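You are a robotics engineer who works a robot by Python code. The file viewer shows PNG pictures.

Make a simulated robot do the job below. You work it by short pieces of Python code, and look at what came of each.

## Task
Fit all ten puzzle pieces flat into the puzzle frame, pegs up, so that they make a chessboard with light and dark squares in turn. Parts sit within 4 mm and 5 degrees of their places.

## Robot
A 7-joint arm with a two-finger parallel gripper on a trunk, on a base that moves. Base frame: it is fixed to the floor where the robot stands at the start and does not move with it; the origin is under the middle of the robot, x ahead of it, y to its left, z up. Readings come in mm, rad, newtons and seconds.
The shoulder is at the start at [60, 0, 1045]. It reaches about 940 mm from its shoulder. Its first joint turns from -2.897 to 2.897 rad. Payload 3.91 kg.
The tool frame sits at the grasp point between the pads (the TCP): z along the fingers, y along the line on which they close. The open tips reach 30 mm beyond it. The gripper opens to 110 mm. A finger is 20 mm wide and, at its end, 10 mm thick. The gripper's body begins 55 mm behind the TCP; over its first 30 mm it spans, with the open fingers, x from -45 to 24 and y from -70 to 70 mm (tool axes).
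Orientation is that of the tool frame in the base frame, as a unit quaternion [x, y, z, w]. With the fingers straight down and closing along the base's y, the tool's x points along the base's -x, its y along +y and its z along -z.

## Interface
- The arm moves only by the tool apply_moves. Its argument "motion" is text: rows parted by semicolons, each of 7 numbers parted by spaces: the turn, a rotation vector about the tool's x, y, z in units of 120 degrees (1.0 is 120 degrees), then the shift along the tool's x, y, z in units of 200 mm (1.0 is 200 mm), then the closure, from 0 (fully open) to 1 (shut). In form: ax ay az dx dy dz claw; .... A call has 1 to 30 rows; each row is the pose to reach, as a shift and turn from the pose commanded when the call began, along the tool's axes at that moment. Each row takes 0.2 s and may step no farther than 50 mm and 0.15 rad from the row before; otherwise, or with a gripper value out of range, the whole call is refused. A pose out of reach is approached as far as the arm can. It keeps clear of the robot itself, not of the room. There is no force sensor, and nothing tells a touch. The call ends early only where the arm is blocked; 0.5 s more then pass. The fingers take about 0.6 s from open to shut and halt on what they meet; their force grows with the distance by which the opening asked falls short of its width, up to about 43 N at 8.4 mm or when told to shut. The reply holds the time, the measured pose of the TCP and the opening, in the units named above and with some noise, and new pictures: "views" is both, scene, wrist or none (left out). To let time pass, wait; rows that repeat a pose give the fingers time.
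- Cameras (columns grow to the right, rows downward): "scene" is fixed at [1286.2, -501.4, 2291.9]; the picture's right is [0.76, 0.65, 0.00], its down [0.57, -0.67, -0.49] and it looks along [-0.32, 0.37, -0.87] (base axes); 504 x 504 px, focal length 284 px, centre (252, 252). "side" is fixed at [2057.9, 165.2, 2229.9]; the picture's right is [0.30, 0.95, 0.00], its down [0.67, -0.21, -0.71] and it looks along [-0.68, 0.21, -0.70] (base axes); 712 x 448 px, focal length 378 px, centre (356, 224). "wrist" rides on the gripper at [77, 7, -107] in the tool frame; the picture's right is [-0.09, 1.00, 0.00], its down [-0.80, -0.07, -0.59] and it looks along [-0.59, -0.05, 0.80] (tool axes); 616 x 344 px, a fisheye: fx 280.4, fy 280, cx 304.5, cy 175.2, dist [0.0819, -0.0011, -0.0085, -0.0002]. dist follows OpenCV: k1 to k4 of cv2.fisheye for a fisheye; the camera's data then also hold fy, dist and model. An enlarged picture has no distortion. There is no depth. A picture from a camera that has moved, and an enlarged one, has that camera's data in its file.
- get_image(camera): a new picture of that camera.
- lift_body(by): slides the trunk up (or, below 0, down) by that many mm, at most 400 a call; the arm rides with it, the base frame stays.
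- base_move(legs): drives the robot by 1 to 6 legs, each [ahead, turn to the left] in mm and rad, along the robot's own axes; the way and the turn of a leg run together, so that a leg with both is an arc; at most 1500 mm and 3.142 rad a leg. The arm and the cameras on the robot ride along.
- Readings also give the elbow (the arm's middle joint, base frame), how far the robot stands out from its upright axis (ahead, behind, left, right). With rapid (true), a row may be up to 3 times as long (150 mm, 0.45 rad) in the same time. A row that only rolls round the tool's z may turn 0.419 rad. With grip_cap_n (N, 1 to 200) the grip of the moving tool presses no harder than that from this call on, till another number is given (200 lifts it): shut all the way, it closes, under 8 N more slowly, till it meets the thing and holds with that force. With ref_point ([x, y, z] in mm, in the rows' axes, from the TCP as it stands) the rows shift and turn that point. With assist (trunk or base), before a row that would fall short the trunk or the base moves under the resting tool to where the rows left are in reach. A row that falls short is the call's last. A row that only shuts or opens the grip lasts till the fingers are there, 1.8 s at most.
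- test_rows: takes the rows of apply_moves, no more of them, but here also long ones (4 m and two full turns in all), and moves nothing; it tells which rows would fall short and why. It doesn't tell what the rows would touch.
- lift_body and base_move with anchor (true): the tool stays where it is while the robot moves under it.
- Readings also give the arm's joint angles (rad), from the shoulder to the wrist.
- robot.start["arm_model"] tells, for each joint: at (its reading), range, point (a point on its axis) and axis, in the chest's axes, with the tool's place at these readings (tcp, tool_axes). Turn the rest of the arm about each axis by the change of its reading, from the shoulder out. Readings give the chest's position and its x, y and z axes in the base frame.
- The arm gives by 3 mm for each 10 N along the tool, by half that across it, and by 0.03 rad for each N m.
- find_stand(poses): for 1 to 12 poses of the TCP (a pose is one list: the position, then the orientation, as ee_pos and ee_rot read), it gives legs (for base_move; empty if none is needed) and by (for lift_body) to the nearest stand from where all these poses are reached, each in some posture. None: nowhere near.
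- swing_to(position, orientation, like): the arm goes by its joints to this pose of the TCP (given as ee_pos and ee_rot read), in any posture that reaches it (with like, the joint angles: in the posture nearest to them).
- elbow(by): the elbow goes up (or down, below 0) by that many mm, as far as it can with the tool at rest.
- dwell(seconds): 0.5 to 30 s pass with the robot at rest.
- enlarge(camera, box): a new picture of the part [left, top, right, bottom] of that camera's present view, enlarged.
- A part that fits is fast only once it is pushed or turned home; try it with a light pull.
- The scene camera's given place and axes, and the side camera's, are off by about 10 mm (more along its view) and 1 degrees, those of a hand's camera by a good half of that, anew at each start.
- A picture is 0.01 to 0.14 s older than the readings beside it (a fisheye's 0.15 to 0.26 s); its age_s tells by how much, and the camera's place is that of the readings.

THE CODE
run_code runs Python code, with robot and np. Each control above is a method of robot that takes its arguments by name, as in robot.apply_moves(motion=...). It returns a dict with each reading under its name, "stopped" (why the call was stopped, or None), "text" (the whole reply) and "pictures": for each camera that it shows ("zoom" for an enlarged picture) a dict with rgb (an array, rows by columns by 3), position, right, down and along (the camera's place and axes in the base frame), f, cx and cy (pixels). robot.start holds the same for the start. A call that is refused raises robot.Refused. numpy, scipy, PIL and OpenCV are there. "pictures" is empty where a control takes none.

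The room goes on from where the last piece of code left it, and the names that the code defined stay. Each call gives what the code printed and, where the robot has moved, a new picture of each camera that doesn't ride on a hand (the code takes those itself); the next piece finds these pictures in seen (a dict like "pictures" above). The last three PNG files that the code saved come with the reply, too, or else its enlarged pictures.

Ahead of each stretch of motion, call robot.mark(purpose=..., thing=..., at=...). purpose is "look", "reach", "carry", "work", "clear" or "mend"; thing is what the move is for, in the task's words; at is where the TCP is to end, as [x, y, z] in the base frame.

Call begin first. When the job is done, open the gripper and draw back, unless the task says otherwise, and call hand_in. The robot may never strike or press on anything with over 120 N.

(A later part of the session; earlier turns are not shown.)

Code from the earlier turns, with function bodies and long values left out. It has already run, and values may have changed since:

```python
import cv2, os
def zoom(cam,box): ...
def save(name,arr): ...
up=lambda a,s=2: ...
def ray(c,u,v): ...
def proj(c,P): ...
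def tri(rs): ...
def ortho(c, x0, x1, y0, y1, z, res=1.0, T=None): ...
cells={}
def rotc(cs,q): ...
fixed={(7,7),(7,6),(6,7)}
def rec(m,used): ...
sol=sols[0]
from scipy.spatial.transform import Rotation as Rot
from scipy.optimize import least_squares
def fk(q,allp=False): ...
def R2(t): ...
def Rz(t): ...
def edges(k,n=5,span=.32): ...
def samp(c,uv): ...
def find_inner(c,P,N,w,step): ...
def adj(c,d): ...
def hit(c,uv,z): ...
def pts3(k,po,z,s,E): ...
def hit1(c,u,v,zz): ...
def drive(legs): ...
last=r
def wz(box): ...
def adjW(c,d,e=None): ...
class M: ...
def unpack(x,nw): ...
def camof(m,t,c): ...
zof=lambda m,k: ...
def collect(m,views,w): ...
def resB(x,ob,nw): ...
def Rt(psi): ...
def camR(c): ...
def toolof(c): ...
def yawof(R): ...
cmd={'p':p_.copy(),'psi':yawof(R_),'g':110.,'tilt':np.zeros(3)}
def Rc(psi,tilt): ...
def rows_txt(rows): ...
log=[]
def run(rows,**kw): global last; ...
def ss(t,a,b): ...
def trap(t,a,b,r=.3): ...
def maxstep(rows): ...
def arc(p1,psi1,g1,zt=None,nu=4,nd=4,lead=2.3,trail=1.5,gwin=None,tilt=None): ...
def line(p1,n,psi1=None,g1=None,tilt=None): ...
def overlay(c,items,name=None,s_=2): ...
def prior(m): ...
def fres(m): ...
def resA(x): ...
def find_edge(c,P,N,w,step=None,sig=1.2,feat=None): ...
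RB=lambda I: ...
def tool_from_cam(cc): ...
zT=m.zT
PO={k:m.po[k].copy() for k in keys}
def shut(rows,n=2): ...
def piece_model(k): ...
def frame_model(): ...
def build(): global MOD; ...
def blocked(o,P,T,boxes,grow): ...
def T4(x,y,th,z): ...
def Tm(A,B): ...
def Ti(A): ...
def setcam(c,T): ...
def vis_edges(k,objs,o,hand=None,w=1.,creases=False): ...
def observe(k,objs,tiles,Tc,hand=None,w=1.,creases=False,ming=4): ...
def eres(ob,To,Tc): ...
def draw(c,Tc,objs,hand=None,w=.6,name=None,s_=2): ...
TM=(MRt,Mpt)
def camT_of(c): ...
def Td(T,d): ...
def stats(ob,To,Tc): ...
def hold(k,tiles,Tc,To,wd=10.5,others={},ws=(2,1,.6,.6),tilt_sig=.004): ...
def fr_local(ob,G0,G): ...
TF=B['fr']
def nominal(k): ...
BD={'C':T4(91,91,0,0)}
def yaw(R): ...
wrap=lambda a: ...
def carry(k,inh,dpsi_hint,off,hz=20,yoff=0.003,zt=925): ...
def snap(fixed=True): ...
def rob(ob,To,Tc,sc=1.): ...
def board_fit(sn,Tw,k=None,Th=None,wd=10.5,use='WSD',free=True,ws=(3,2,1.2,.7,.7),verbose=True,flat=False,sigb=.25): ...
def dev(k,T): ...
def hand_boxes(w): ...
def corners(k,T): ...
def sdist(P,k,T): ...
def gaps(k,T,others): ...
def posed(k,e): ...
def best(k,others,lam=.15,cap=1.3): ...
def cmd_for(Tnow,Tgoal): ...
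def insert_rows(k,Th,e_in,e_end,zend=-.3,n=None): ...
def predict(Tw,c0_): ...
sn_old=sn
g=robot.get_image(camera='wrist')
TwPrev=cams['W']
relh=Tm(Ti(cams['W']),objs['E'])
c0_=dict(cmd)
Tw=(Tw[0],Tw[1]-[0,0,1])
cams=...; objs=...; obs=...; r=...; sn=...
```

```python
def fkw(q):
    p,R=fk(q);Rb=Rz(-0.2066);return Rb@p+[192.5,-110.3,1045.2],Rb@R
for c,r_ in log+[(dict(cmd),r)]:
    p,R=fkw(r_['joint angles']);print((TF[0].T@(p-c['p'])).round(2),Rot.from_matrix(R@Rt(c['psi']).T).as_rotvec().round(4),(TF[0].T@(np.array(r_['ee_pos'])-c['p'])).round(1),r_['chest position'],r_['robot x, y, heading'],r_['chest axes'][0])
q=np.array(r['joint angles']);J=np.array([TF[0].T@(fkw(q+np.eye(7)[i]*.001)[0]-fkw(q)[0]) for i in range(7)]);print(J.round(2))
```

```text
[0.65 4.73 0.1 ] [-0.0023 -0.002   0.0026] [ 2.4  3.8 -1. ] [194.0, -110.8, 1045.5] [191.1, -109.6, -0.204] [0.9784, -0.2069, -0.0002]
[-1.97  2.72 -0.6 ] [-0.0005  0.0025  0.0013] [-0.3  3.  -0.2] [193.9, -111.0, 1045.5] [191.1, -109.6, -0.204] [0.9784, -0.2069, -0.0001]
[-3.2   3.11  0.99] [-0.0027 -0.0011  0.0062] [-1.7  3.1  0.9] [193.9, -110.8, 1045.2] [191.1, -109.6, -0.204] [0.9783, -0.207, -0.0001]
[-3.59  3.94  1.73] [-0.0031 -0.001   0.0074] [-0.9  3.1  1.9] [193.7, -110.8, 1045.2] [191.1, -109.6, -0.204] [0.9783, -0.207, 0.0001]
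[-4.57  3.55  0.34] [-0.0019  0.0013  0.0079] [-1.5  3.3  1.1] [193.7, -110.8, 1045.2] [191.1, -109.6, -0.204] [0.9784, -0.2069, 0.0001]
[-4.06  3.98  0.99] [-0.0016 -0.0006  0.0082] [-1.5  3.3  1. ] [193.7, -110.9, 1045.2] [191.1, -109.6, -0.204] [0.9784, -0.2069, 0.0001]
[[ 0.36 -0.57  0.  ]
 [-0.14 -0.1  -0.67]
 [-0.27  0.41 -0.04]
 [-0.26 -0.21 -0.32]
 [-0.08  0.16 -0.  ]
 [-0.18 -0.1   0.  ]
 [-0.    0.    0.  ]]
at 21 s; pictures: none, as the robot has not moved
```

```python
BD['E']=T4(*(nominal('E')[1][:2]+[-.1,-.15]),np.pi/2+.0003,0)
occ={c:'C' for c in fixed}
for k,(q,i,j) in sol.items():
    for a,b,l in rotc(cells[k],q): occ[(i+a,j+b)]=k
def tight(k,placed):
    s=set()
    for (i,j),o in occ.items():
        if o==k:
            for d in[(1,0),(-1,0),(0,1),(0,-1)]:
                nb=occ.get((i+d[0],j+d[1]),'wall')
                if nb!=k and(nb in placed or nb in('wall','C')): s.add(d)
    return ((1,0) in s and(-1,0) in s),((0,1) in s and(0,-1) in s)
from functools import lru_cache
@lru_cache(None)
def dp(placed):
    if len(placed)==10: return [(0,())]
    o=[]
    for k in sol:
        if k not in placed:
            a,b=tight(k,placed);c=a+b+.3*(a and b)
            o+=[(c+cc,((k+'-'+'i'*a+'j'*b),)+s) for cc,s in dp(placed|{k})]
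    return sorted(o)[:60]
for c,s in dp(frozenset('E'))[::3]: print(c,' '.join(s))
pl_={'E'}
for k in 'FPLVZUYAX': print(k,tight(k,pl_),end=' ');pl_.add(k)
```

```text
8.899999999999999 P- L- U- X- A-i F-ij Z-i V-ij Y-ij
8.899999999999999 P- L- U- X- A-i Z-i F-ij Y-ij V-ij
8.899999999999999 P- L- U- X- A-i Z-i Y-ij F-ij V-ij
8.899999999999999 P- L- U- X- F-ij A-i Z-i Y-ij V-ij
8.899999999999999 P- L- X- A-i U- F-ij Z-i V-ij Y-ij
8.899999999999999 P- L- X- A-i U- Z-i F-ij Y-ij V-ij
8.899999999999999 P- L- X- A-i U- Z-i Y-ij F-ij V-ij
8.899999999999999 P- L- X- F-ij A-i U- Z-i Y-ij V-ij
8.899999999999999 P- L- X- U- A-i F-ij Z-i V-ij Y-ij
8.899999999999999 P- L- X- U- A-i Z-i F-ij Y-ij V-ij
8.899999999999999 P- L- X- U- A-i Z-i Y-ij F-ij V-ij
8.899999999999999 P- L- X- U- F-ij A-i Z-i Y-ij V-ij
8.899999999999999 P- U- L- X- A-i Z-i F-ij V-ij Y-ij
8.899999999999999 P- U- L- X- A-i Z-i V-ij Y-ij F-ij
8.899999999999999 P- U- L- X- F-ij A-i Z-i V-ij Y-ij
8.899999999999999 P- U- X- A-i F-ij L- Z-i Y-ij V-ij
8.899999999999999 P- U- X- A-i L- Z-i F-ij V-ij Y-ij
8.899999999999999 P- U- X- A-i L- Z-i V-ij Y-ij F-ij
8.899999999999999 P- U- X- F-ij A-i L- Z-i V-ij Y-ij
8.899999999999999 P- U- X- F-ij L- A-i Z-i Y-ij V-ij
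F (True, True) P (False, False) L (False, False) V (True, True) Z (False, True) U (True, False) Y (True, True) A (True, False) X (True, True)
at 21 s; pictures: none, as the robot has not moved
```

```python
src4=r'''
OFF=[(np.array([261.3,-432.6,1166.7]),np.array([0,0,0.]),2.),(np.array([764.3,-581.3,934]),np.array([.73,3.4,-.94]),1.),(np.array([759,-587,869]),np.array([-.43,3.55,-1.77]),.7),(np.array([915,2,894]),np.array([-2.14,3.3,.25]),.7),(np.array([915,2,873]),np.array([-2.5,3.8,.2]),.7)]
def offat(p):
    A=[];b=[]
    for q,o,s in OFF:
        d=q-p;s=np.hypot(s,np.linalg.norm(d)/400);A.append(np.c_[np.eye(3),np.array([[0,d[2],-d[1]],[-d[2],0,d[0]],[d[1],-d[0],0]])]/s);b.append(o/s)
    A.append(np.c_[np.zeros((3,3)),np.eye(3)/.005]);b.append(np.zeros(3))
    return np.linalg.lstsq(np.vstack(A),np.concatenate(b),rcond=None)[0][:3]
def release(kprev,w=22):
    robot.mark(purpose='clear',thing=f'puzzle piece ({kprev} shape)',at=[float(v) for v in cmd['p']+[0,0,30]])
    return run([(cmd['p'],cmd['psi'],w,cmd['tilt'])])
def reach(k,psi_deg,tip=2.8,zt=925,gopen=32):
    goal=np.r_[PO[k][:2],zT+30+tip];p=goal-offat(goal)
    rows=arc(p,np.radians(psi_deg),gopen,zt=zt,nu=4,nd=6,lead=2.3,trail=3.2)
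    t=robot.test_rows(motion=rows_txt(rows))['text'];print(len(rows),t);assert t.startswith('every row') and len(rows)<30
    robot.mark(purpose='reach',thing=f'puzzle piece ({k} shape), by its peg',at=[float(v) for v in goal])
    return run(shut(rows,1))
def after_grasp(k,tray):
    sn=snap(False);Tc=camT_of(sn['W'][0]);objs={j:T4(*PO[j],zT) for j in tray};Tc0=Tc;wd=last['grip_width']
    for w in(3,3,2,1,.6,.6):
        hand=(Tm(Tc,Ti(TM)),wd);ob={j:observe(j,objs,sn['W'],Tc,hand,w) for j in tray};ob={j:o for j,o in ob.items() if len(o)>8}
        def app(d): return Td(Tc,d),{**objs,k:Td(objs[k],np.r_[d[6:8],0,0,0,d[8]])}
        def res(d):
            C,O=app(d);Tt=Tm(C,Ti(TM));y=Tm(Ti(Tt),O[k])[1][1]
            return np.concatenate([rob(ob[j],O[j],C,max(1,w*2)*(1 if j==k else 2)) for j in ob]+[(O[k][1][:2]-PO[k][:2])/1.,[wrap(yaw(O[k][0])-PO[k][2])/.02,y/.3],Rot.from_matrix(C[0]@Tc0[0].T).as_rotvec()/.003,(C[1]-Tc0[1])/1.5])
        f=least_squares(res,np.zeros(9),x_scale=[1,1,1,.01,.01,.01,1,1,.01],max_nfev=15);Tc,objs=app(f.x)
    Tt=Tm(Tc,Ti(TM));inh=Tm(Ti(Tt),objs[k]);OFF.append((cmd['p'].copy(),Tt[1]-cmd['p'],.7))
    print({j:(len(o),round(float(np.median(abs(eres(o,objs[j],Tc)))),2)) for j,o in ob.items()},'in hand',inh[1].round(2),'moved',(objs[k][1][:2]-PO[k][:2]).round(2),round(wrap(yaw(objs[k][0])-PO[k][2]),4),'off',(Tt[1]-cmd['p']).round(2),Rot.from_matrix(Tt[0]@Rt(cmd['psi']).T).as_rotvec())
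    draw(sn['W'][0],Tc,objs,(Tt,wd),name='w.png',s_=1)
    return inh
def board_fixed():
    sn={'S':[zoom('scene',[210,235,294,319])],'D':[zoom('side',[180,238,299,313])]}
    Tw=Tm(Ti(TF),Tm((Rt(cmd['psi']),cmd['p']),TM))
    cams,objs,obs=board_fit(sn,Tw,use='SD',ws=(1.4,1.,.7),sigb=.6)
    for j in BD:
        if j!='C': print(' ',j,'was',dev(j,BD[j])[[0,1,5]],'now',dev(j,objs[j])[[0,1,5]])
    return sn,cams,objs
'''
exec(src4)
tray=[k for k in sol if k!='E']
release('E');r=reach('P',21)
inh=after_grasp('P',tray)
snf,c2,o2=board_fixed();save('w2.png',snf['D'][0]['rgb'])
```

```text
t 21.1 rows 1 stopped None ee [914.1, 5.7, 872.9] cam-cmd [-1.45  4.26 -0.51] rot [-0.0014  0.0013  0.0048] grip 21.7 q [-0.476, 1.04, -0.162, 1.016, 0.155, 1.096, -0.311] chest z 1045.1
29 every row is in reach
t 27.7 rows 30 stopped None ee [452.0, -633.7, 869.8] cam-cmd [0.02 0.18 0.05] rot [-0.0054  0.0017  0.0045] grip 10.2 q [0.815, 0.74, -0.246, 1.662, 0.236, 0.766, -1.751] chest z 1045.2
{'X': (74, 0.07), 'P': (77, 0.05)} in hand [-1.02  0.11 33.95] moved [ 0.43 -0.76] 0.0026 off [-0.31  1.28  0.08] [-0.0057  0.0023  0.005 ]
 n/med Sfr:369/0.10 SC:36/0.15 SE:142/0.14 Dfr:416/0.09 DC:27/0.17 DE:121/0.11
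  E was [-0.1    -0.15    0.0003] now [ 0.68   -0.99    0.0028]
at 28 s; pictures: scene, side, w.png, w2.png
```

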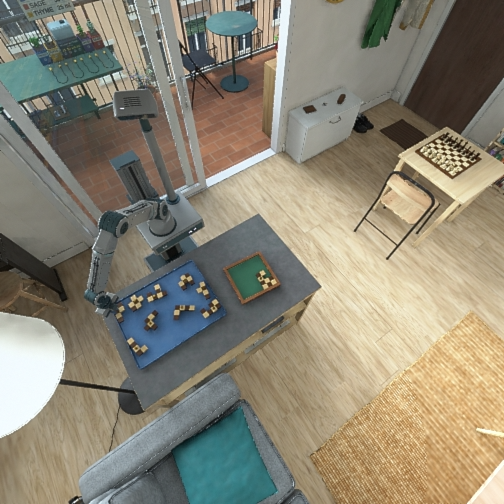

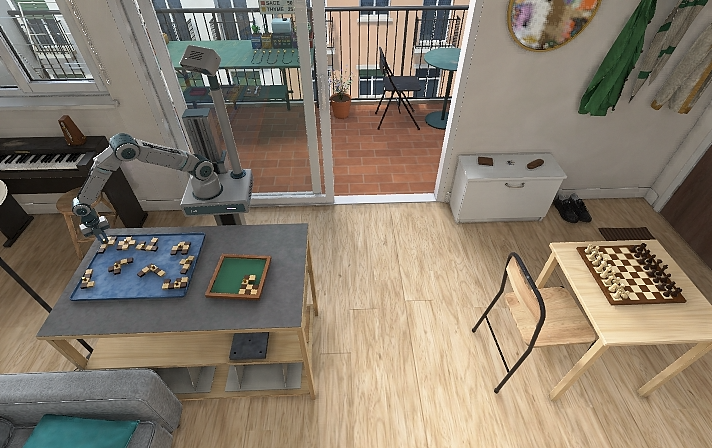

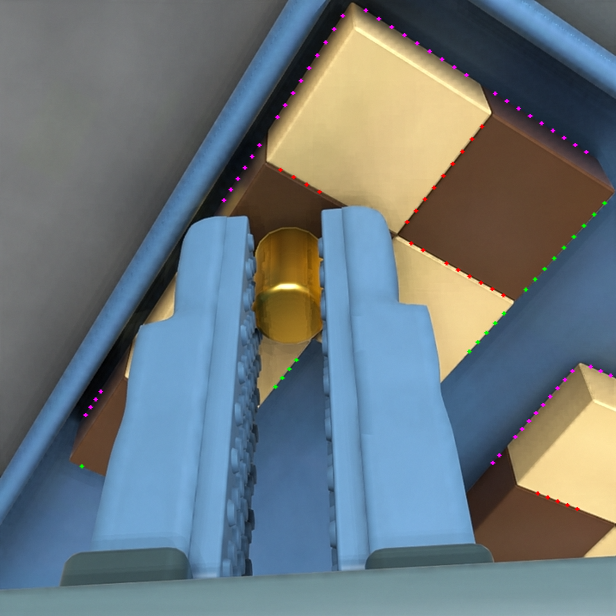

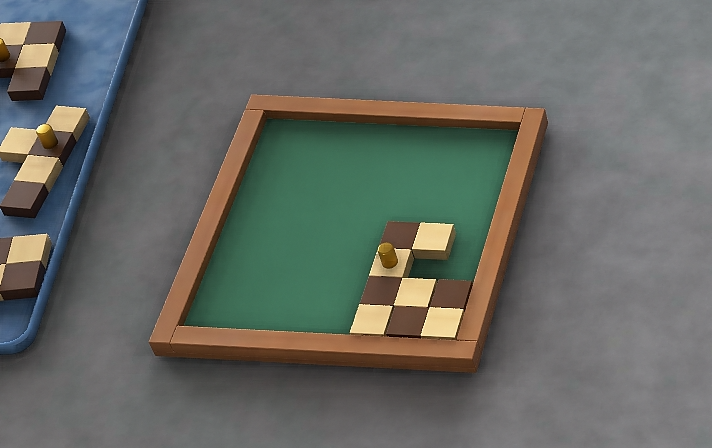

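```python
BD['E']=o2['E']
src5=r'''
YOFF=[.0031]
def carry(k,inh,dpsi_deg,e,hz=14.6,zt=922):
    Tg=Tm(TF,posed(k,e));Tg=(Tg[0],Tg[1]+[0,0,hz]);Tt=Tm(Tg,Ti(inh));hint=np.radians(dpsi_deg)
    psi=yawof(Tt[0])-np.mean(YOFF);psi=cmd['psi']+hint+wrap(psi-cmd['psi']-hint)
    p=Tg[1]-Rt(psi)@inh[1]-offat(Tt[1])+[0,0,0]
    rows=arc(p,psi,0.,zt=zt,nu=4,nd=5,lead=2.3,trail=3.)
    t=robot.test_rows(motion=rows_txt(rows))['text'];print(len(rows),np.degrees(psi).round(1),t)
    assert t.startswith('every row')
    robot.mark(purpose='carry',thing=f'puzzle piece ({k} shape) to its place in the frame',at=[float(v) for v in Tt[1]-[0,0,hz]])
    return run(rows)
ST={}
def measure(k,inh=None,detail=True,wd=10.4,show=True):
    sn=snap()
    if inh is not None:
        Tw=Tm(Ti(TF),Tm((Rt(cmd['psi']+np.mean(YOFF)),cmd['p']+offat(cmd['p'])),TM));Th=Tm(Tm(Tw,Ti(TM)),inh);ws=(2.5,2,1.2,.7,.7)
    else: Tw=predict(ST['Tw'],ST['cmd']);Th=Tm(Tw,ST['rel']);ws=(2,1.2,.7,.7)
    print('expected',dev(k,Th))
    cams,objs,obs=board_fit(sn,Tw,k,Th,wd=wd,ws=ws)
    if detail:
        for use in('W','SD'):
            c_,o_,_=board_fit(sn,cams['W'],k,objs[k],wd=wd,use=use,ws=(.9,.7),verbose=False);print('  ',use,dev(k,o_[k]),{j:dev(j,o_[j])[[0,1,5]].tolist() for j in BD if j not in('C',k)})
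    Tt=Tm(TF,Tm(cams['W'],Ti(TM)));ro=Rot.from_matrix(Tt[0]@Rt(cmd['psi']).T).as_rotvec()
    print('  off',(Tt[1]-cmd['p']).round(2),ro,'in hand',Tm(Ti(Tm(cams['W'],Ti(TM))),objs[k])[1].round(2))
    if inh is not None: OFF.append((cmd['p'].copy(),Tt[1]-cmd['p'],.5));YOFF.append(ro[2])
    ST.update(Tw=cams['W'],cmd=dict(cmd),rel=Tm(Ti(cams['W']),objs[k]),Th=objs[k],sn=sn,objs=objs,cams=cams,obs=obs)
    for j in BD:
        if j not in('C',k): BD[j]=objs[j]
    print('  board',{j:dev(j,BD[j])[[0,1,5]].tolist() for j in BD if j not in('C',k)});print('  gaps',{j:round(float(g),2) for j,g in gaps(k,objs[k],BD).items()})
    if show:
        a=draw(sn['W'][0],cams['W'],objs,(Tm(cams['W'],Ti(TM)),wd),s_=1);b=sn['D'][0]['rgb'][:,100:600];b=cv2.resize(b,None,fx=616/448,fy=616/448,interpolation=cv2.INTER_CUBIC)[:616]
        c=cv2.resize(sn['S'][0]['rgb'][70:440,70:440],(616,616),interpolation=cv2.INTER_CUBIC);save('w.png',np.hstack([a,b,c]))
    return objs[k]
'''
exec(src5)
e_in=best('P',BD);print(e_in,gaps('P',posed('P',e_in),BD))
r=carry('P',inh,-95,e_in);Th=measure('P',inh)
```

```text
[-0.7189 -1.5671  0.0636] {'fr': np.float64(1.3228262771753094), 'E': np.float64(1.2712761073062033)}
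28 -74.7 every row is in reach
t 33.6 rows 28 stopped None ee [918.8, -49.7, 888.5] cam-cmd [-0.93  4.91 -2.42] rot [-0.0016 -0.0019  0.0034] grip 10.2 q [-0.574, 1.065, -0.562, 1.04, 0.529, 1.164, 1.143] chest z 1045.3
expected [-0.71   -1.55   14.59   -0.0007 -0.0061  0.0013]
 n/med Wfr:183/0.09 WC:39/0.06 WE:109/0.06 WP:66/0.15 Sfr:228/0.10 SC:27/0.18 SE:3/0.04 SP:56/0.13 Dfr:304/0.10 DC:27/0.17 DE:112/0.11 DP:95/0.21
  WSD P dev [-1.47    0.15   13.87    0.0012  0.0008 -0.0006] sd [0.054 0.072 0.106 0.003 0.005 0.001]
   W [-2.07    0.27   15.17    0.002  -0.0104  0.0012] {'E': [0.62, -1.0, 0.0015]}
   SD [-1.65    0.56   13.38   -0.0008  0.0033 -0.0001] {'E': [0.69, -0.95, 0.0046]}
  off [-2.36  6.04  0.52] [-0.0057  0.001   0.002 ] in hand [-1.46  0.24 35.15]
  board {'E': [0.69, -0.93, 0.0019]}
  gaps {'fr': 2.07, 'E': -0.42}
at 34 s; pictures: scene, side, w.png
```

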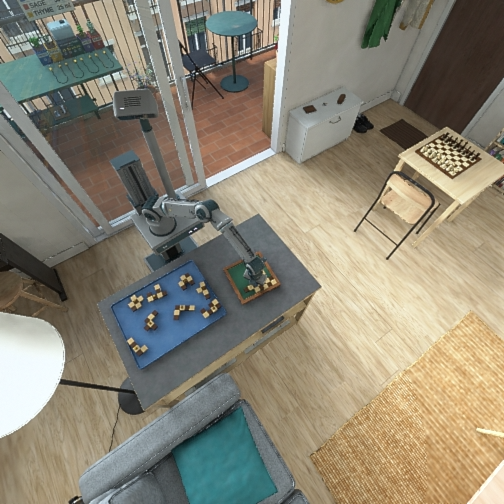

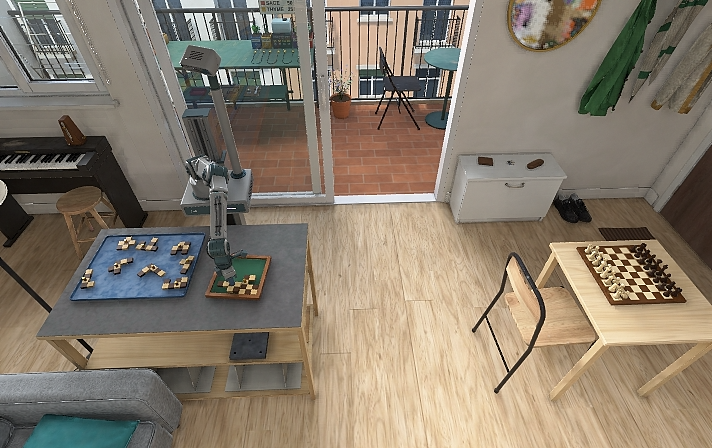

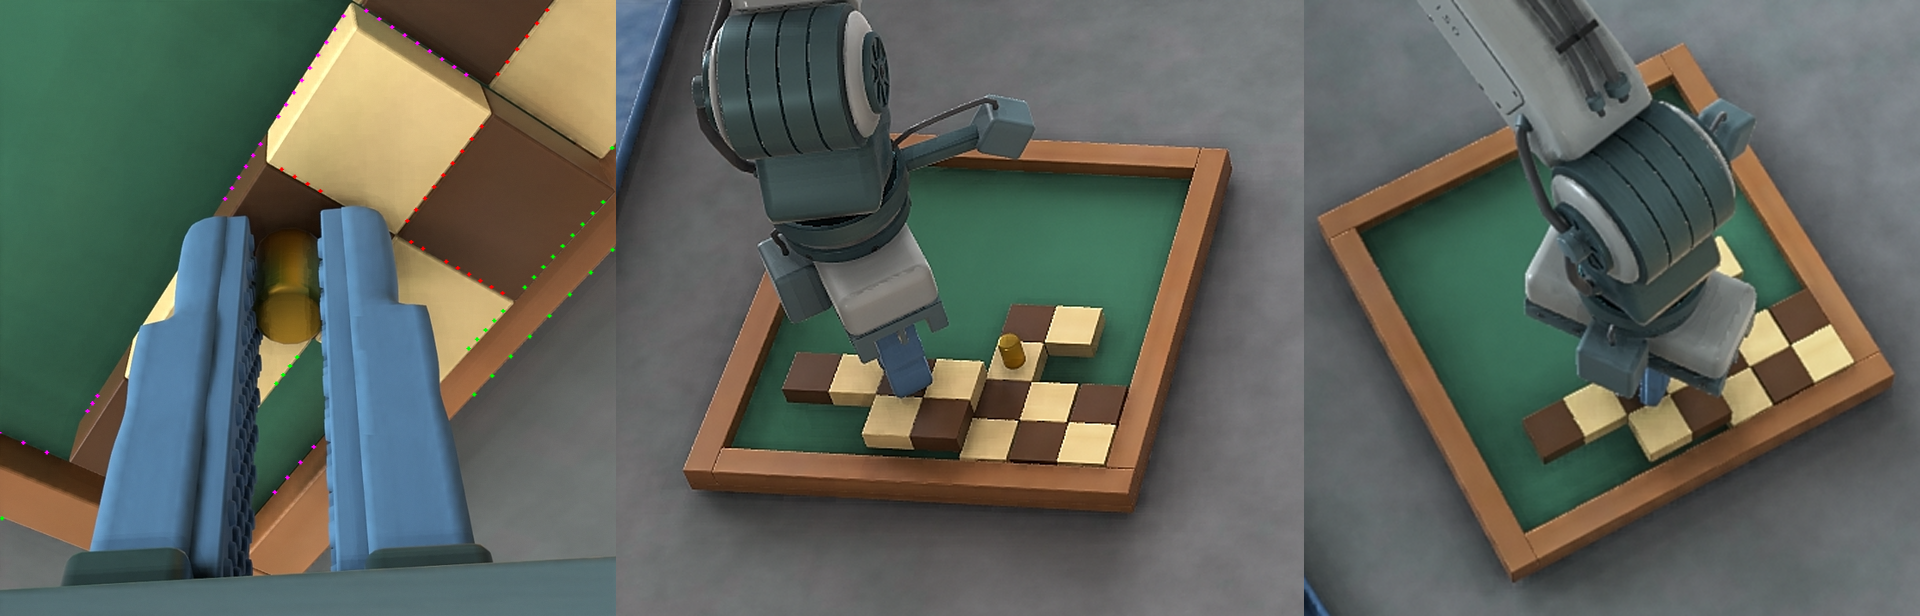

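```python
def settle():
    global last
    last=robot.dwell(seconds=.5);return last
settle();print(last['joint angles']);OFF.pop();YOFF.pop()
Th=measure('P',inh)
```

```text
[-0.574, 1.063, -0.562, 1.04, 0.529, 1.164, 1.143]
expected [-0.71   -1.55   14.59   -0.0007 -0.0061  0.0013]
 n/med Wfr:184/0.10 WC:39/0.05 WE:109/0.03 WP:62/0.06 Sfr:229/0.10 SC:27/0.12 SE:3/0.15 SP:52/0.16 Dfr:303/0.10 DC:27/0.18 DE:106/0.10 DP:81/0.09
  WSD P dev [-1.87    0.56   13.25   -0.0035 -0.0095  0.    ] sd [0.051 0.063 0.097 0.002 0.004 0.001]
   W [-1.78   0.46  12.97  -0.006 -0.011 -0.001] {'E': [0.63, -0.97, 0.0014]}
   SD [-1.64    0.61   13.75   -0.0004  0.0012  0.0003] {'E': [0.68, -0.94, 0.004]}
  off [-2.24  6.07 -1.67] [-0.0052 -0.0012  0.0019] in hand [-0.9  -0.06 33.58]
  board {'E': [0.63, -0.98, 0.0019]}
  gaps {'fr': 2.49, 'E': -0.88}
at 34 s; pictures: scene, side, w.png
```

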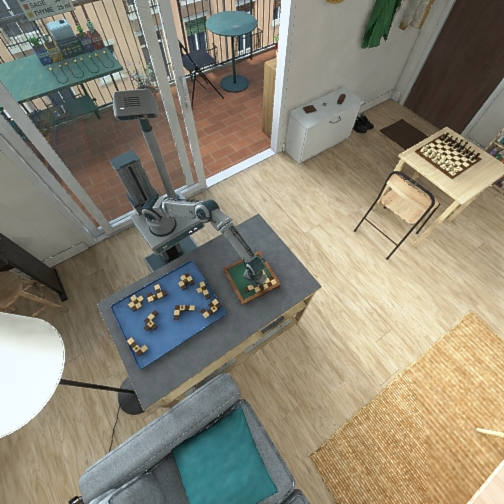

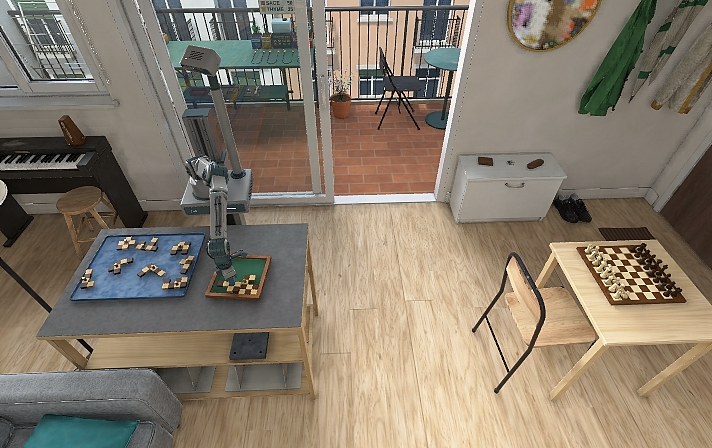

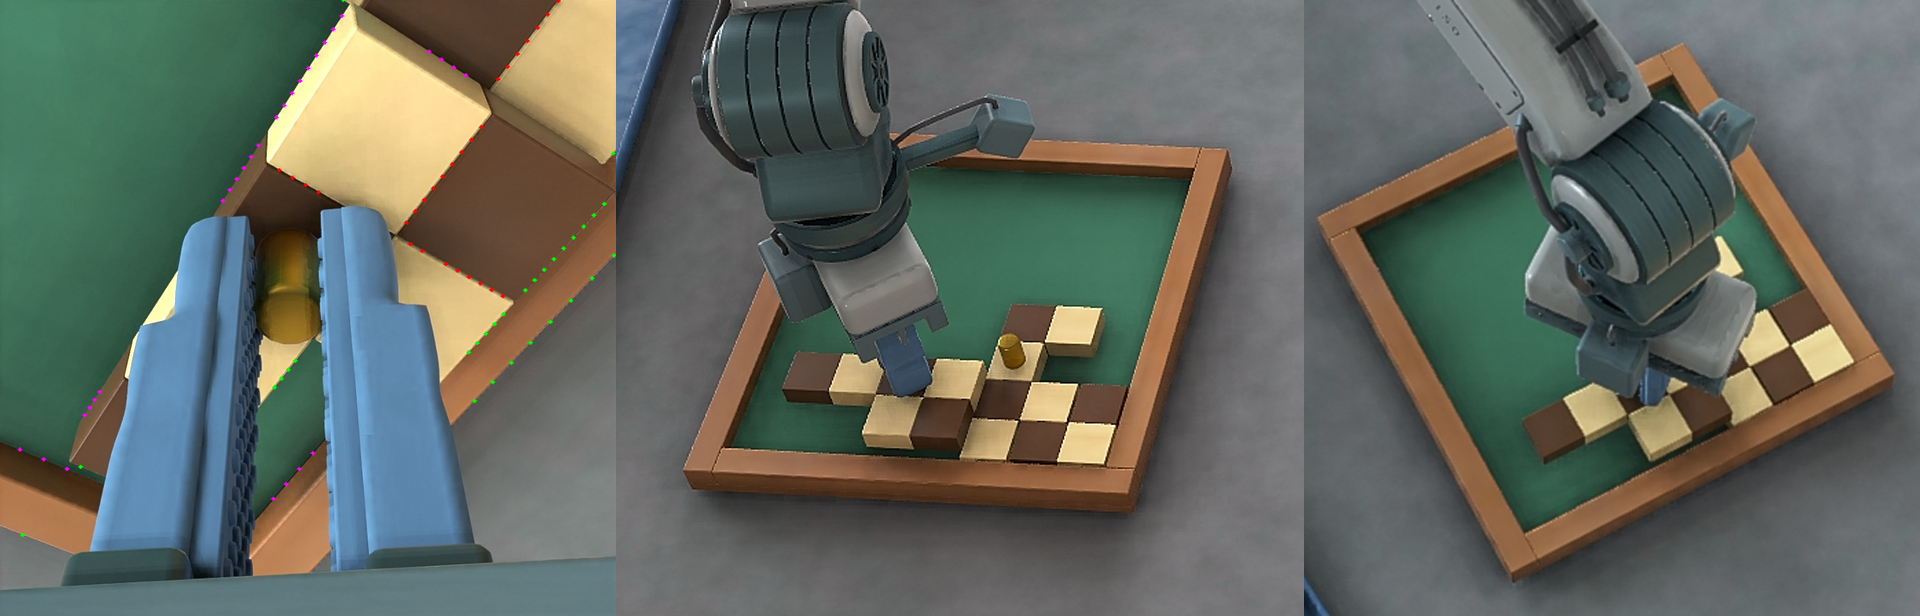

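```python
def at(k,e,z):
    G=posed(k,np.array(e,float));p,psi=cmd_for(ST['Th'],(G[0],G[1]+[0,0,z]));return (p,psi,0.,cmd['tilt'])
def mix(a,b,s): return np.array(a,float)*(1-s)+np.array(b,float)*s
e_in=np.array([-1.2,-2.2,0]);e_end=np.array([0,.45,0])
rows=[at('P',mix(np.r_[dev('P',Th)[:2],0],e_in,.8),13.3),at('P',e_in,12.6),at('P',e_in,9.5),at('P',e_in,5.5),at('P',mix(e_in,e_end,.4),2.2),at('P',mix(e_in,e_end,.85),.6),at('P',e_end,0)]
r=run(rows);settle();Th=measure('P')
```

```text
t 35.9 rows 7 stopped None ee [920.0, -54.4, 875.0] cam-cmd [-0.87  2.97 -0.48] rot [0.0009 0.     0.0055] grip 10.2 q [-0.576, 1.089, -0.578, 1.035, 0.557, 1.155, 1.127] chest z 1043.9
expected [-0.      0.45   -0.     -0.0035 -0.0095 -0.    ]
 n/med Wfr:175/0.11 WC:48/0.06 WE:114/0.03 WP:58/0.07 Sfr:227/0.08 SC:27/0.12 SE:1/0.18 SP:41/0.11 Dfr:287/0.09 DC:27/0.16 DE:112/0.10 DP:60/0.12
  WSD P dev [ 0.65   -1.42    0.01   -0.0033 -0.0102  0.0007] sd [0.057 0.063 0.101 0.002 0.004 0.001]
   W [ 0.76   -1.54   -0.34   -0.0019 -0.0119  0.0006] {'E': [0.62, -1.0, 0.0016]}
   SD [ 0.9    -1.41    0.55    0.0004  0.      0.0002] {'E': [0.69, -0.97, 0.0036]}
  off [-2.29  4.1  -1.64] [-0.005  -0.0009  0.0023] in hand [-0.9  -0.07 33.59]
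  board {'E': [0.62, -0.99, 0.0017]}
  gaps {'fr': -0.04, 'E': 1.1}
at 36 s; pictures: scene, side, w.png
```

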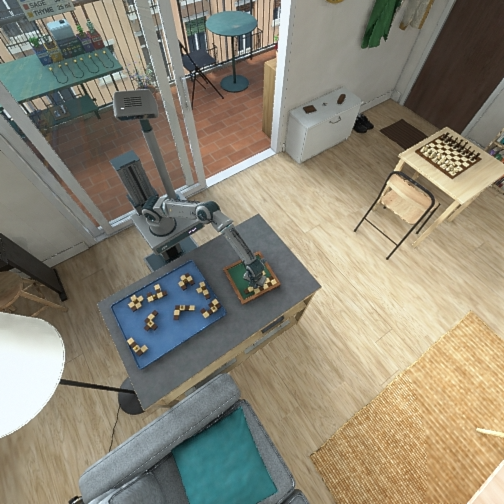

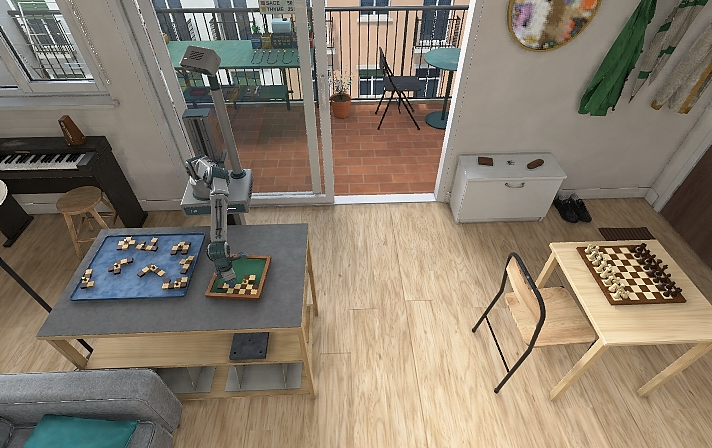

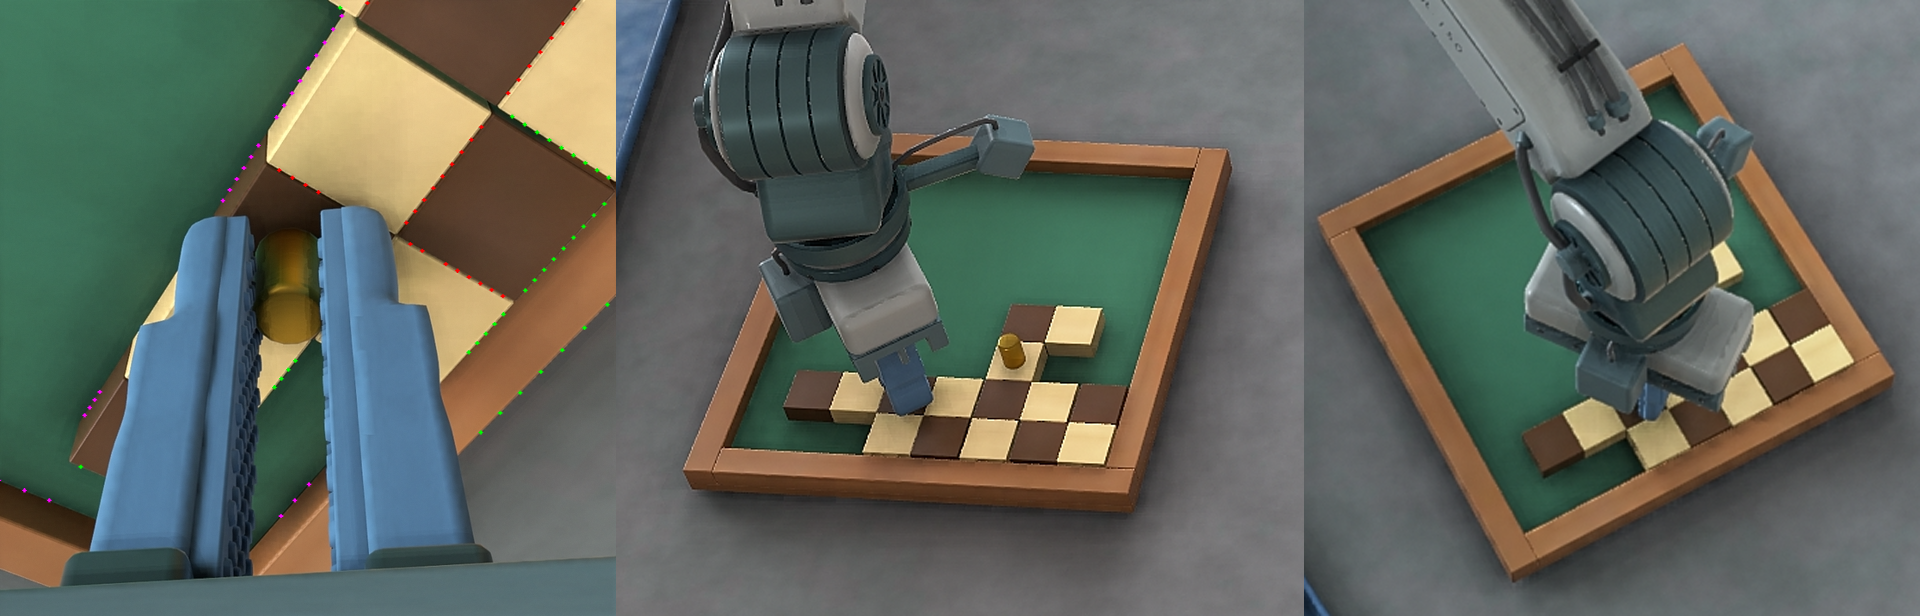

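```python
def fkerr(c,r_):
    p,R=fkw(r_['joint angles']);p=p+[0,0,r_['chest position'][2]-1045.2];return (p-c['p']).round(2),Rot.from_matrix(R@Rt(c['psi']).T).as_rotvec().round(4)
for c,r_ in log+[(dict(cmd),last)]: print(r_['clock'],*fkerr(c,r_),(np.array(r_['ee_pos'])-c['p']).round(1),r_['joint angles'],r_['chest position'][2],r_['trunk travel left (down, up)'],r_['elbow'])
q=np.array(last['joint angles']);J=np.array([(fkw(q+np.eye(7)[i]*.001)[0]-fkw(q)[0]) for i in range(7)]);print(J.round(2))
```

```text
8.7 [2.31 4.18 0.4 ] [-0.0023 -0.002   0.0026] [ 3.6  2.7 -1. ] [0.326, 1.054, -0.476, 0.878, 0.428, 1.285, 0.136] 1045.5 [-490.0, 120.0] [544.8, -317.1, 1203.1]
10.7 [-0.86  3.25 -0.3 ] [-0.0005  0.0025  0.0013] [ 0.8  2.9 -0.2] [0.33, 1.129, -0.482, 0.929, 0.469, 1.176, 0.096] 1045.5 [-490.0, 120.0] [552.4, -321.7, 1177.7]
15.6 [-1.87  4.05  0.99] [-0.0027 -0.0011  0.0062] [-0.5  3.5  0.9] [-0.478, 1.012, -0.168, 1.007, 0.154, 1.133, -0.309] 1045.2 [-490.0, 120.0] [583.0, -36.4, 1215.4]
17.4 [-1.93  4.97  1.73] [-0.0031 -0.001   0.0074] [0.3 3.3 1.9] [-0.478, 1.04, -0.164, 1.012, 0.155, 1.1, -0.309] 1045.2 [-490.0, 120.0] [589.0, -37.3, 1205.7]
18.0 [-2.99  4.96  0.34] [-0.0019  0.0013  0.0079] [-0.3  3.6  1.1] [-0.476, 1.04, -0.162, 1.016, 0.155, 1.098, -0.311] 1045.2 [-490.0, 120.0] [589.0, -37.3, 1205.7]
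21.1 [-2.58  5.01  0.24] [-0.0017 -0.0007  0.0079] [-1.1  3.9 -0.5] [-0.476, 1.04, -0.162, 1.016, 0.155, 1.096, -0.311] 1045.1 [-490.0, 120.0] [589.4, -36.9, 1206.6]
27.7 [-0.25  2.3   0.65] [-0.0034  0.001   0.0083] [0.2 1.4 0.3] [0.815, 0.74, -0.246, 1.662, 0.236, 0.766, -1.751] 1045.2 [-490.0, 120.0] [390.7, -369.5, 1302.5]
33.6 [-2.14  5.61 -1.37] [-0.0029 -0.0024  0.0058] [-0.5  6.  -1.7] [-0.574, 1.065, -0.562, 1.04, 0.529, 1.164, 1.143] 1045.3 [-490.0, 120.0] [584.6, -17.9, 1200.8]
35.9 [-2.12  4.91 -1.18] [-0.0005 -0.0025  0.0075] [-1.   2.1 -1.9] [-0.576, 1.089, -0.578, 1.035, 0.557, 1.155, 1.127] 1043.9 [-490.0, 120.0] [586.9, -15.5, 1190.7]
36.4 [-2.03  4.46 -1.03] [-0.0013 -0.0028  0.007 ] [-1.   2.2 -1.7] [-0.576, 1.089, -0.579, 1.035, 0.557, 1.155, 1.127] 1043.9 [-490.0, 120.0] [586.9, -15.5, 1190.7]
[[ 0.07 -0.67  0.  ]
 [-0.16 -0.06 -0.65]
 [-0.09  0.45 -0.16]
 [-0.29 -0.18 -0.29]
 [ 0.03  0.18 -0.  ]
 [-0.2   0.03 -0.  ]
 [ 0.   -0.   -0.  ]]
at 36 s; pictures: none, as the robot has not moved
```

```python
e0=np.r_[dev('P',Th)[:2],0]
r=run([at('P',mix(e0,e_end,s),.1) for s in(.4,.85,1)]);settle();print(fkerr(cmd,last));Th=measure('P')
```

```text
t 37.3 rows 3 stopped None ee [920.9, -50.8, 876.7] cam-cmd [-1.06  3.3  -0.99] rot [ 0.0002 -0.0019  0.0045] grip 10.2 q [-0.579, 1.087, -0.579, 1.037, 0.555, 1.155, 1.133] chest z 1043.9
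(array([-2.65,  3.88, -0.4 ]), array([-0.0025, -0.0027,  0.0046]))
expected [-0.      0.45    0.1    -0.0033 -0.0102  0.    ]
 n/med Wfr:173/0.11 WC:46/0.06 WE:116/0.03 WP:58/0.08 Sfr:225/0.10 SC:27/0.13 SE:2/0.08 SP:41/0.09 Dfr:291/0.10 DC:27/0.17 DE:112/0.10 DP:61/0.11
  WSD P dev [-0.41    0.71    0.61   -0.0029 -0.0106  0.0006] sd [0.056 0.066 0.101 0.002 0.004 0.001]
   W [-0.3     0.59    0.24    0.0014 -0.0136  0.0013] {'E': [0.42, 0.06, 0.0059]}
   SD [-0.12    0.72    1.14    0.0003  0.0024 -0.0003] {'E': [0.5, -0.04, 0.0065]}
  off [-2.61  4.45 -1.17] [-0.0047 -0.0017  0.003 ] in hand [-0.88 -0.05 33.55]
  board {'E': [0.42, 0.1, 0.0062]}
  gaps {'fr': 1.02, 'E': 0.11}
at 38 s; pictures: scene, side, w.png
```

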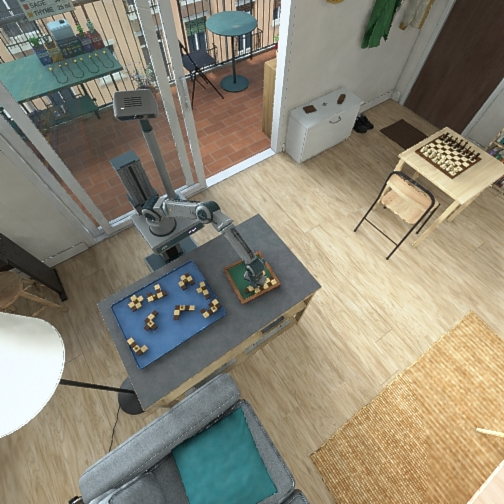

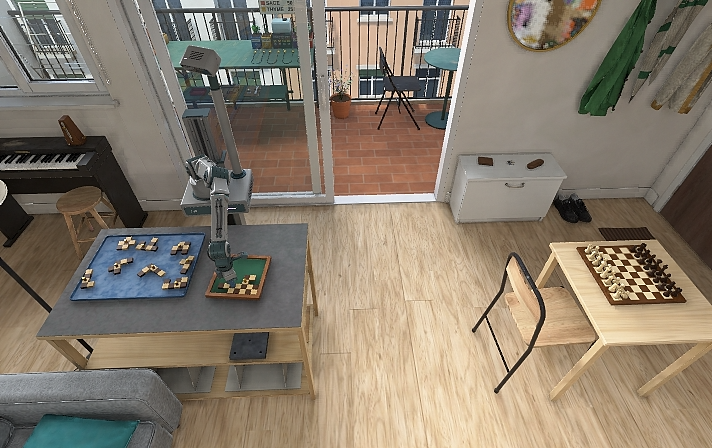

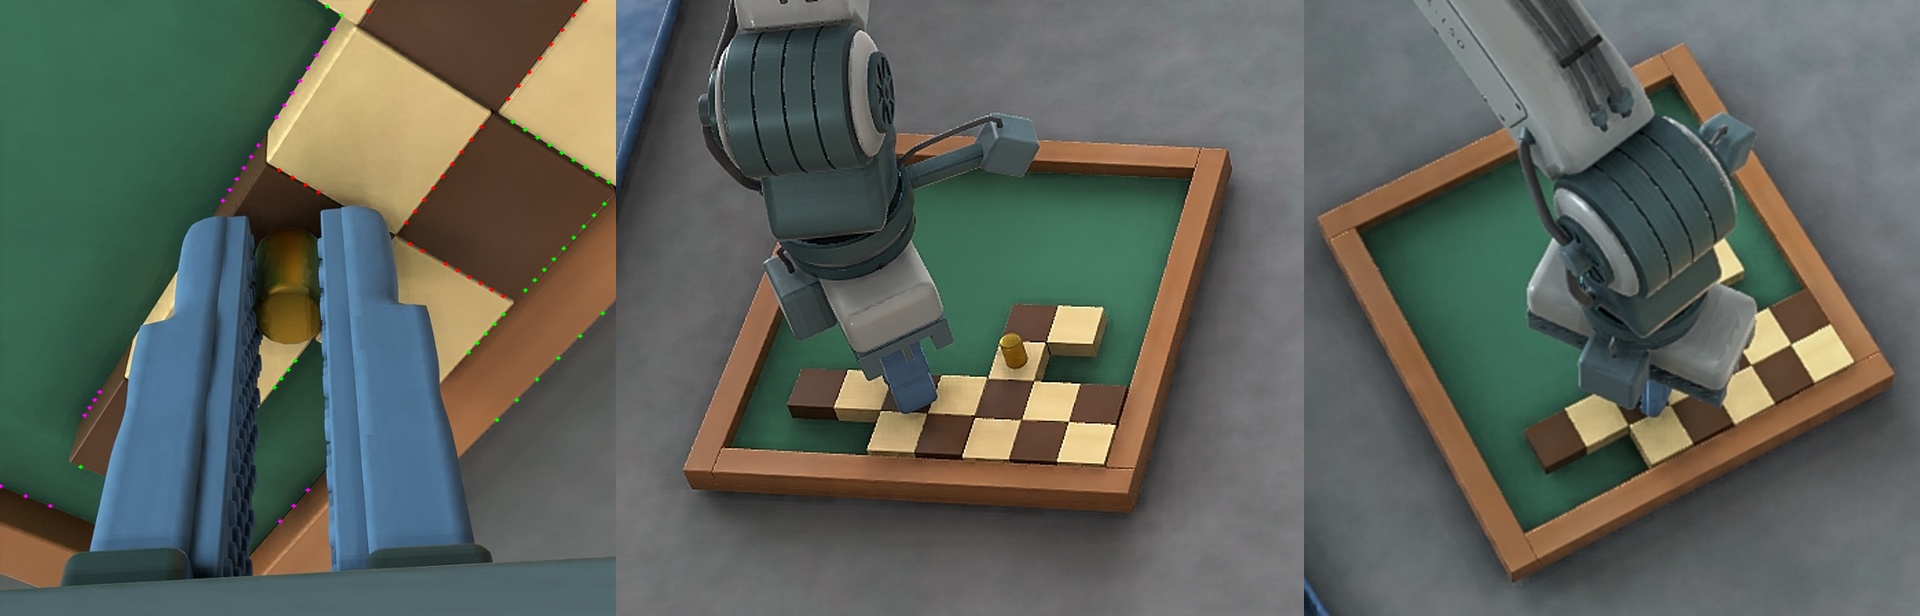

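```python
def measure_free(k,wd):
    sn=snap();Tw=predict(ST['Tw'],ST['cmd']);T0=ST['Th'];BD[k]=T4(*T0[1][:2],yaw(T0[0]),0);was=dev(k,BD[k])[[0,1,5]]
    cams,objs,obs=board_fit(sn,Tw,wd=wd,ws=(2,1.4,1.2,.7,.7),sigb=.7)
    for j in BD:
        if j!='C': BD[j]=objs[j]
    Tt=Tm(TF,Tm(cams['W'],Ti(TM)));print('  off',(Tt[1]-cmd['p']).round(2),'was',was)
    print('  board',{j:dev(j,BD[j])[[0,1,5]].tolist() for j in BD if j!='C'})
    draw(sn['W'][0],cams['W'],objs,(Tm(cams['W'],Ti(TM)),wd),s_=1,name='w.png');ST.update(Tw=cams['W'],cmd=dict(cmd),sn=sn)
robot.mark(purpose='clear',thing='puzzle piece (P shape)',at=[float(v) for v in cmd['p']+[0,0,30]])
p,psi,_,tl=at('P',[-.1,.6,0],-.3)
r=run([(p,psi,0,tl),(p,psi,8,tl),(p,psi,12.5,tl),(p,psi,20,tl)]);settle()
measure_free('P',last['grip_width'])
```

```text
t 39.1 rows 4 stopped None ee [919.8, -51.2, 876.6] cam-cmd [-1.68  2.7  -0.49] rot [ 0.0001 -0.0007  0.0047] grip 19.8 q [-0.578, 1.091, -0.578, 1.031, 0.555, 1.157, 1.133] chest z 1043.9
 n/med Wfr:174/0.11 WC:46/0.06 WE:116/0.03 WP:48/0.06 Sfr:225/0.09 SC:27/0.12 SE:1/0.08 SP:41/0.11 Dfr:288/0.09 DC:27/0.16 DE:112/0.10 DP:57/0.08
  off [-2.37  4.15 -1.23] was [-0.41    0.71    0.0006]
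  board {'E': [0.43, 0.13, 0.0064], 'P': [0.42, 0.32, 0.0005]}
at 40 s; pictures: scene, side, w.png
```

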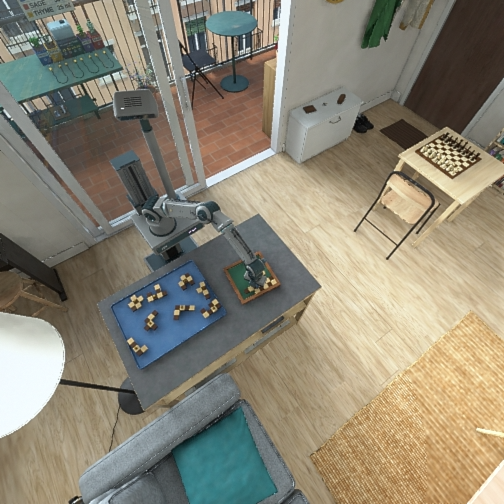

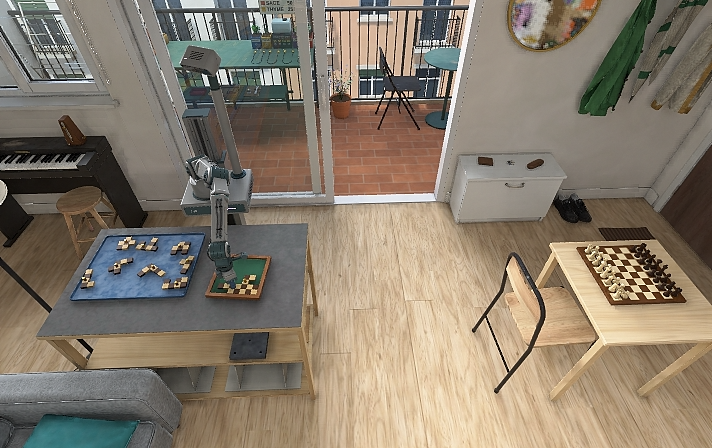

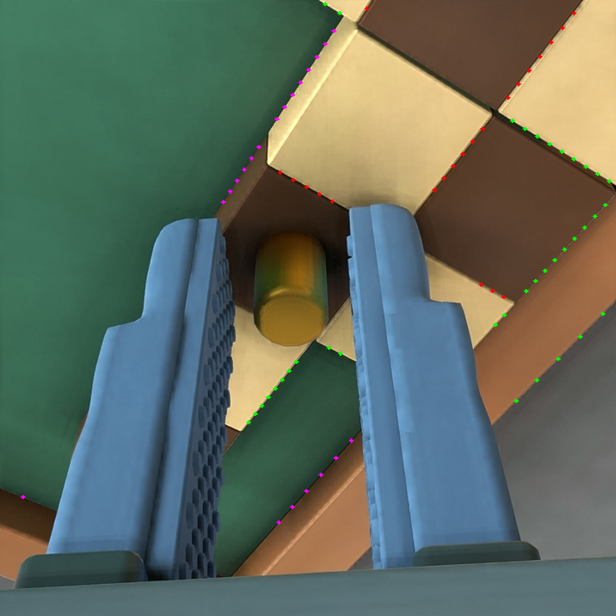

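```python
tray.remove('P')
r=reach('L',-94.4,tip=2.5);settle()
inh=after_grasp('L',tray)
snf,c2,o2=board_fixed()
```

```text
26 every row is in reach
t 45.6 rows 27 stopped None ee [683.6, -687.7, 869.5] cam-cmd [ 2.73  0.7  -1.24] rot [0.0026 0.0002 0.    ] grip 10.2 q [0.511, 1.251, -0.632, 0.709, 0.62, 1.307, 0.517] chest z 1046.2
{'Z': (27, 0.05), 'L': (98, 0.03)} in hand [ 0.58 -0.   32.61] moved [ 1.71 -0.43] 0.0017 off [ 1.95  1.92 -1.09] [ 0.0023  0.0001 -0.002 ]
 n/med Sfr:361/0.10 SC:36/0.16 SE:124/0.16 SP:128/0.14 Dfr:408/0.09 DC:27/0.19 DE:112/0.12 DP:115/0.08
  E was [0.43   0.13   0.0064] now [0.46   0.14   0.0071]
  P was [0.42   0.32   0.0005] now [0.41   0.33   0.0013]
at 46 s; pictures: scene, side, w.png
```

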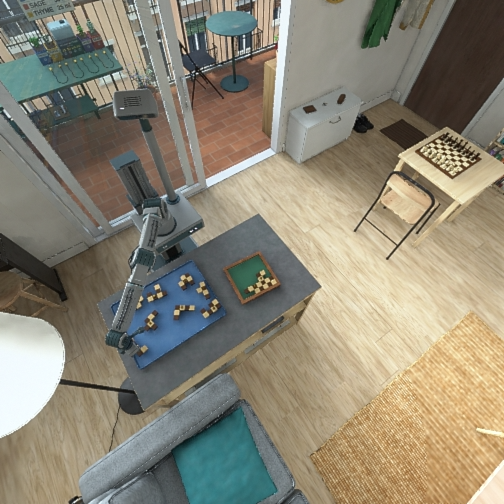

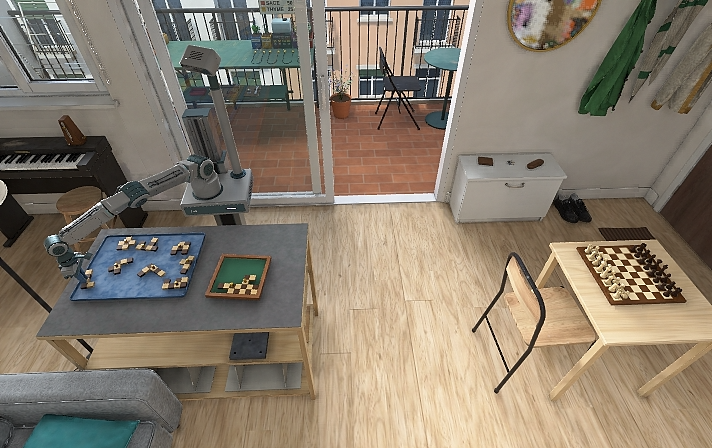

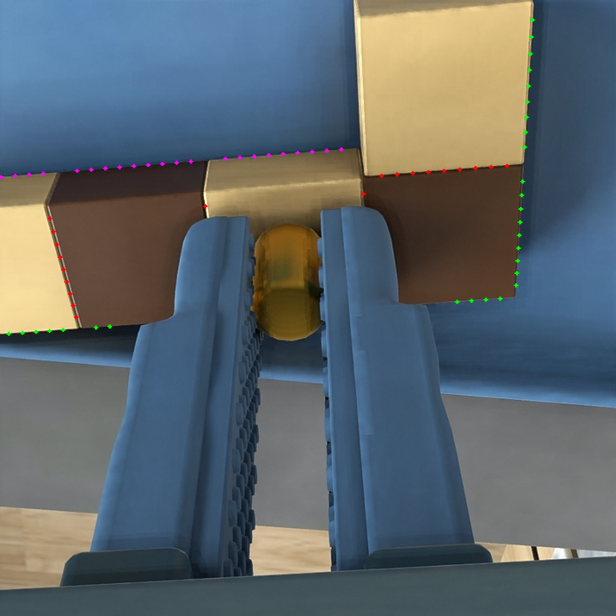

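```python
r=carry('L',inh,73,np.array([-1.3,-2.,0]),hz=16);settle();print(fkerr(cmd,last));Th=measure('L',inh)
```

```text
26 -21.4 every row is in reach
t 51.6 rows 26 stopped None ee [894.5, -44.8, 889.2] cam-cmd [-1.57  3.18 -0.47] rot [-0.0004  0.0019  0.    ] grip 10.2 q [-0.531, 0.958, -0.38, 1.18, 0.353, 1.066, 0.293] chest z 1044.2
(array([-2.31,  5.91, -0.04]), array([-0.0009, -0.0004,  0.0031]))
expected [-1.28   -1.98   15.98    0.0003 -0.0023 -0.    ]
 n/med Wfr:197/0.10 WC:63/0.06 WE:125/0.03 WP:29/0.02 WL:97/0.03 Sfr:229/0.10 SC:36/0.17 SE:45/0.12 SP:105/0.15 SL:28/0.11 Dfr:293/0.10 DC:27/0.15 DE:112/0.11 DP:115/0.09 DL:68/0.07
  WSD L dev [-1.67   -2.56   16.07   -0.0008 -0.0038 -0.0028] sd [0.061 0.057 0.069 0.002 0.005 0.001]
   W [-1.73   -2.51   16.09   -0.0021 -0.0043 -0.0038] {'E': [0.39, 0.2, 0.0061], 'P': [0.39, 0.38, 0.0012]}
   SD [-1.5    -2.49   16.27   -0.0008 -0.0025 -0.0021] {'E': [0.42, 0.15, 0.0069], 'P': [0.46, 0.34, 0.0011]}
  off [-2.75  4.32 -0.65] [-0.0048 -0.001  -0.0019] in hand [ 0.62 -0.04 32.57]
  board {'E': [0.42, 0.17, 0.0064], 'P': [0.43, 0.35, 0.0012]}
  gaps {'fr': 24.02, 'E': 3.02, 'P': 2.59}
at 52 s; pictures: scene, side, w.png
```

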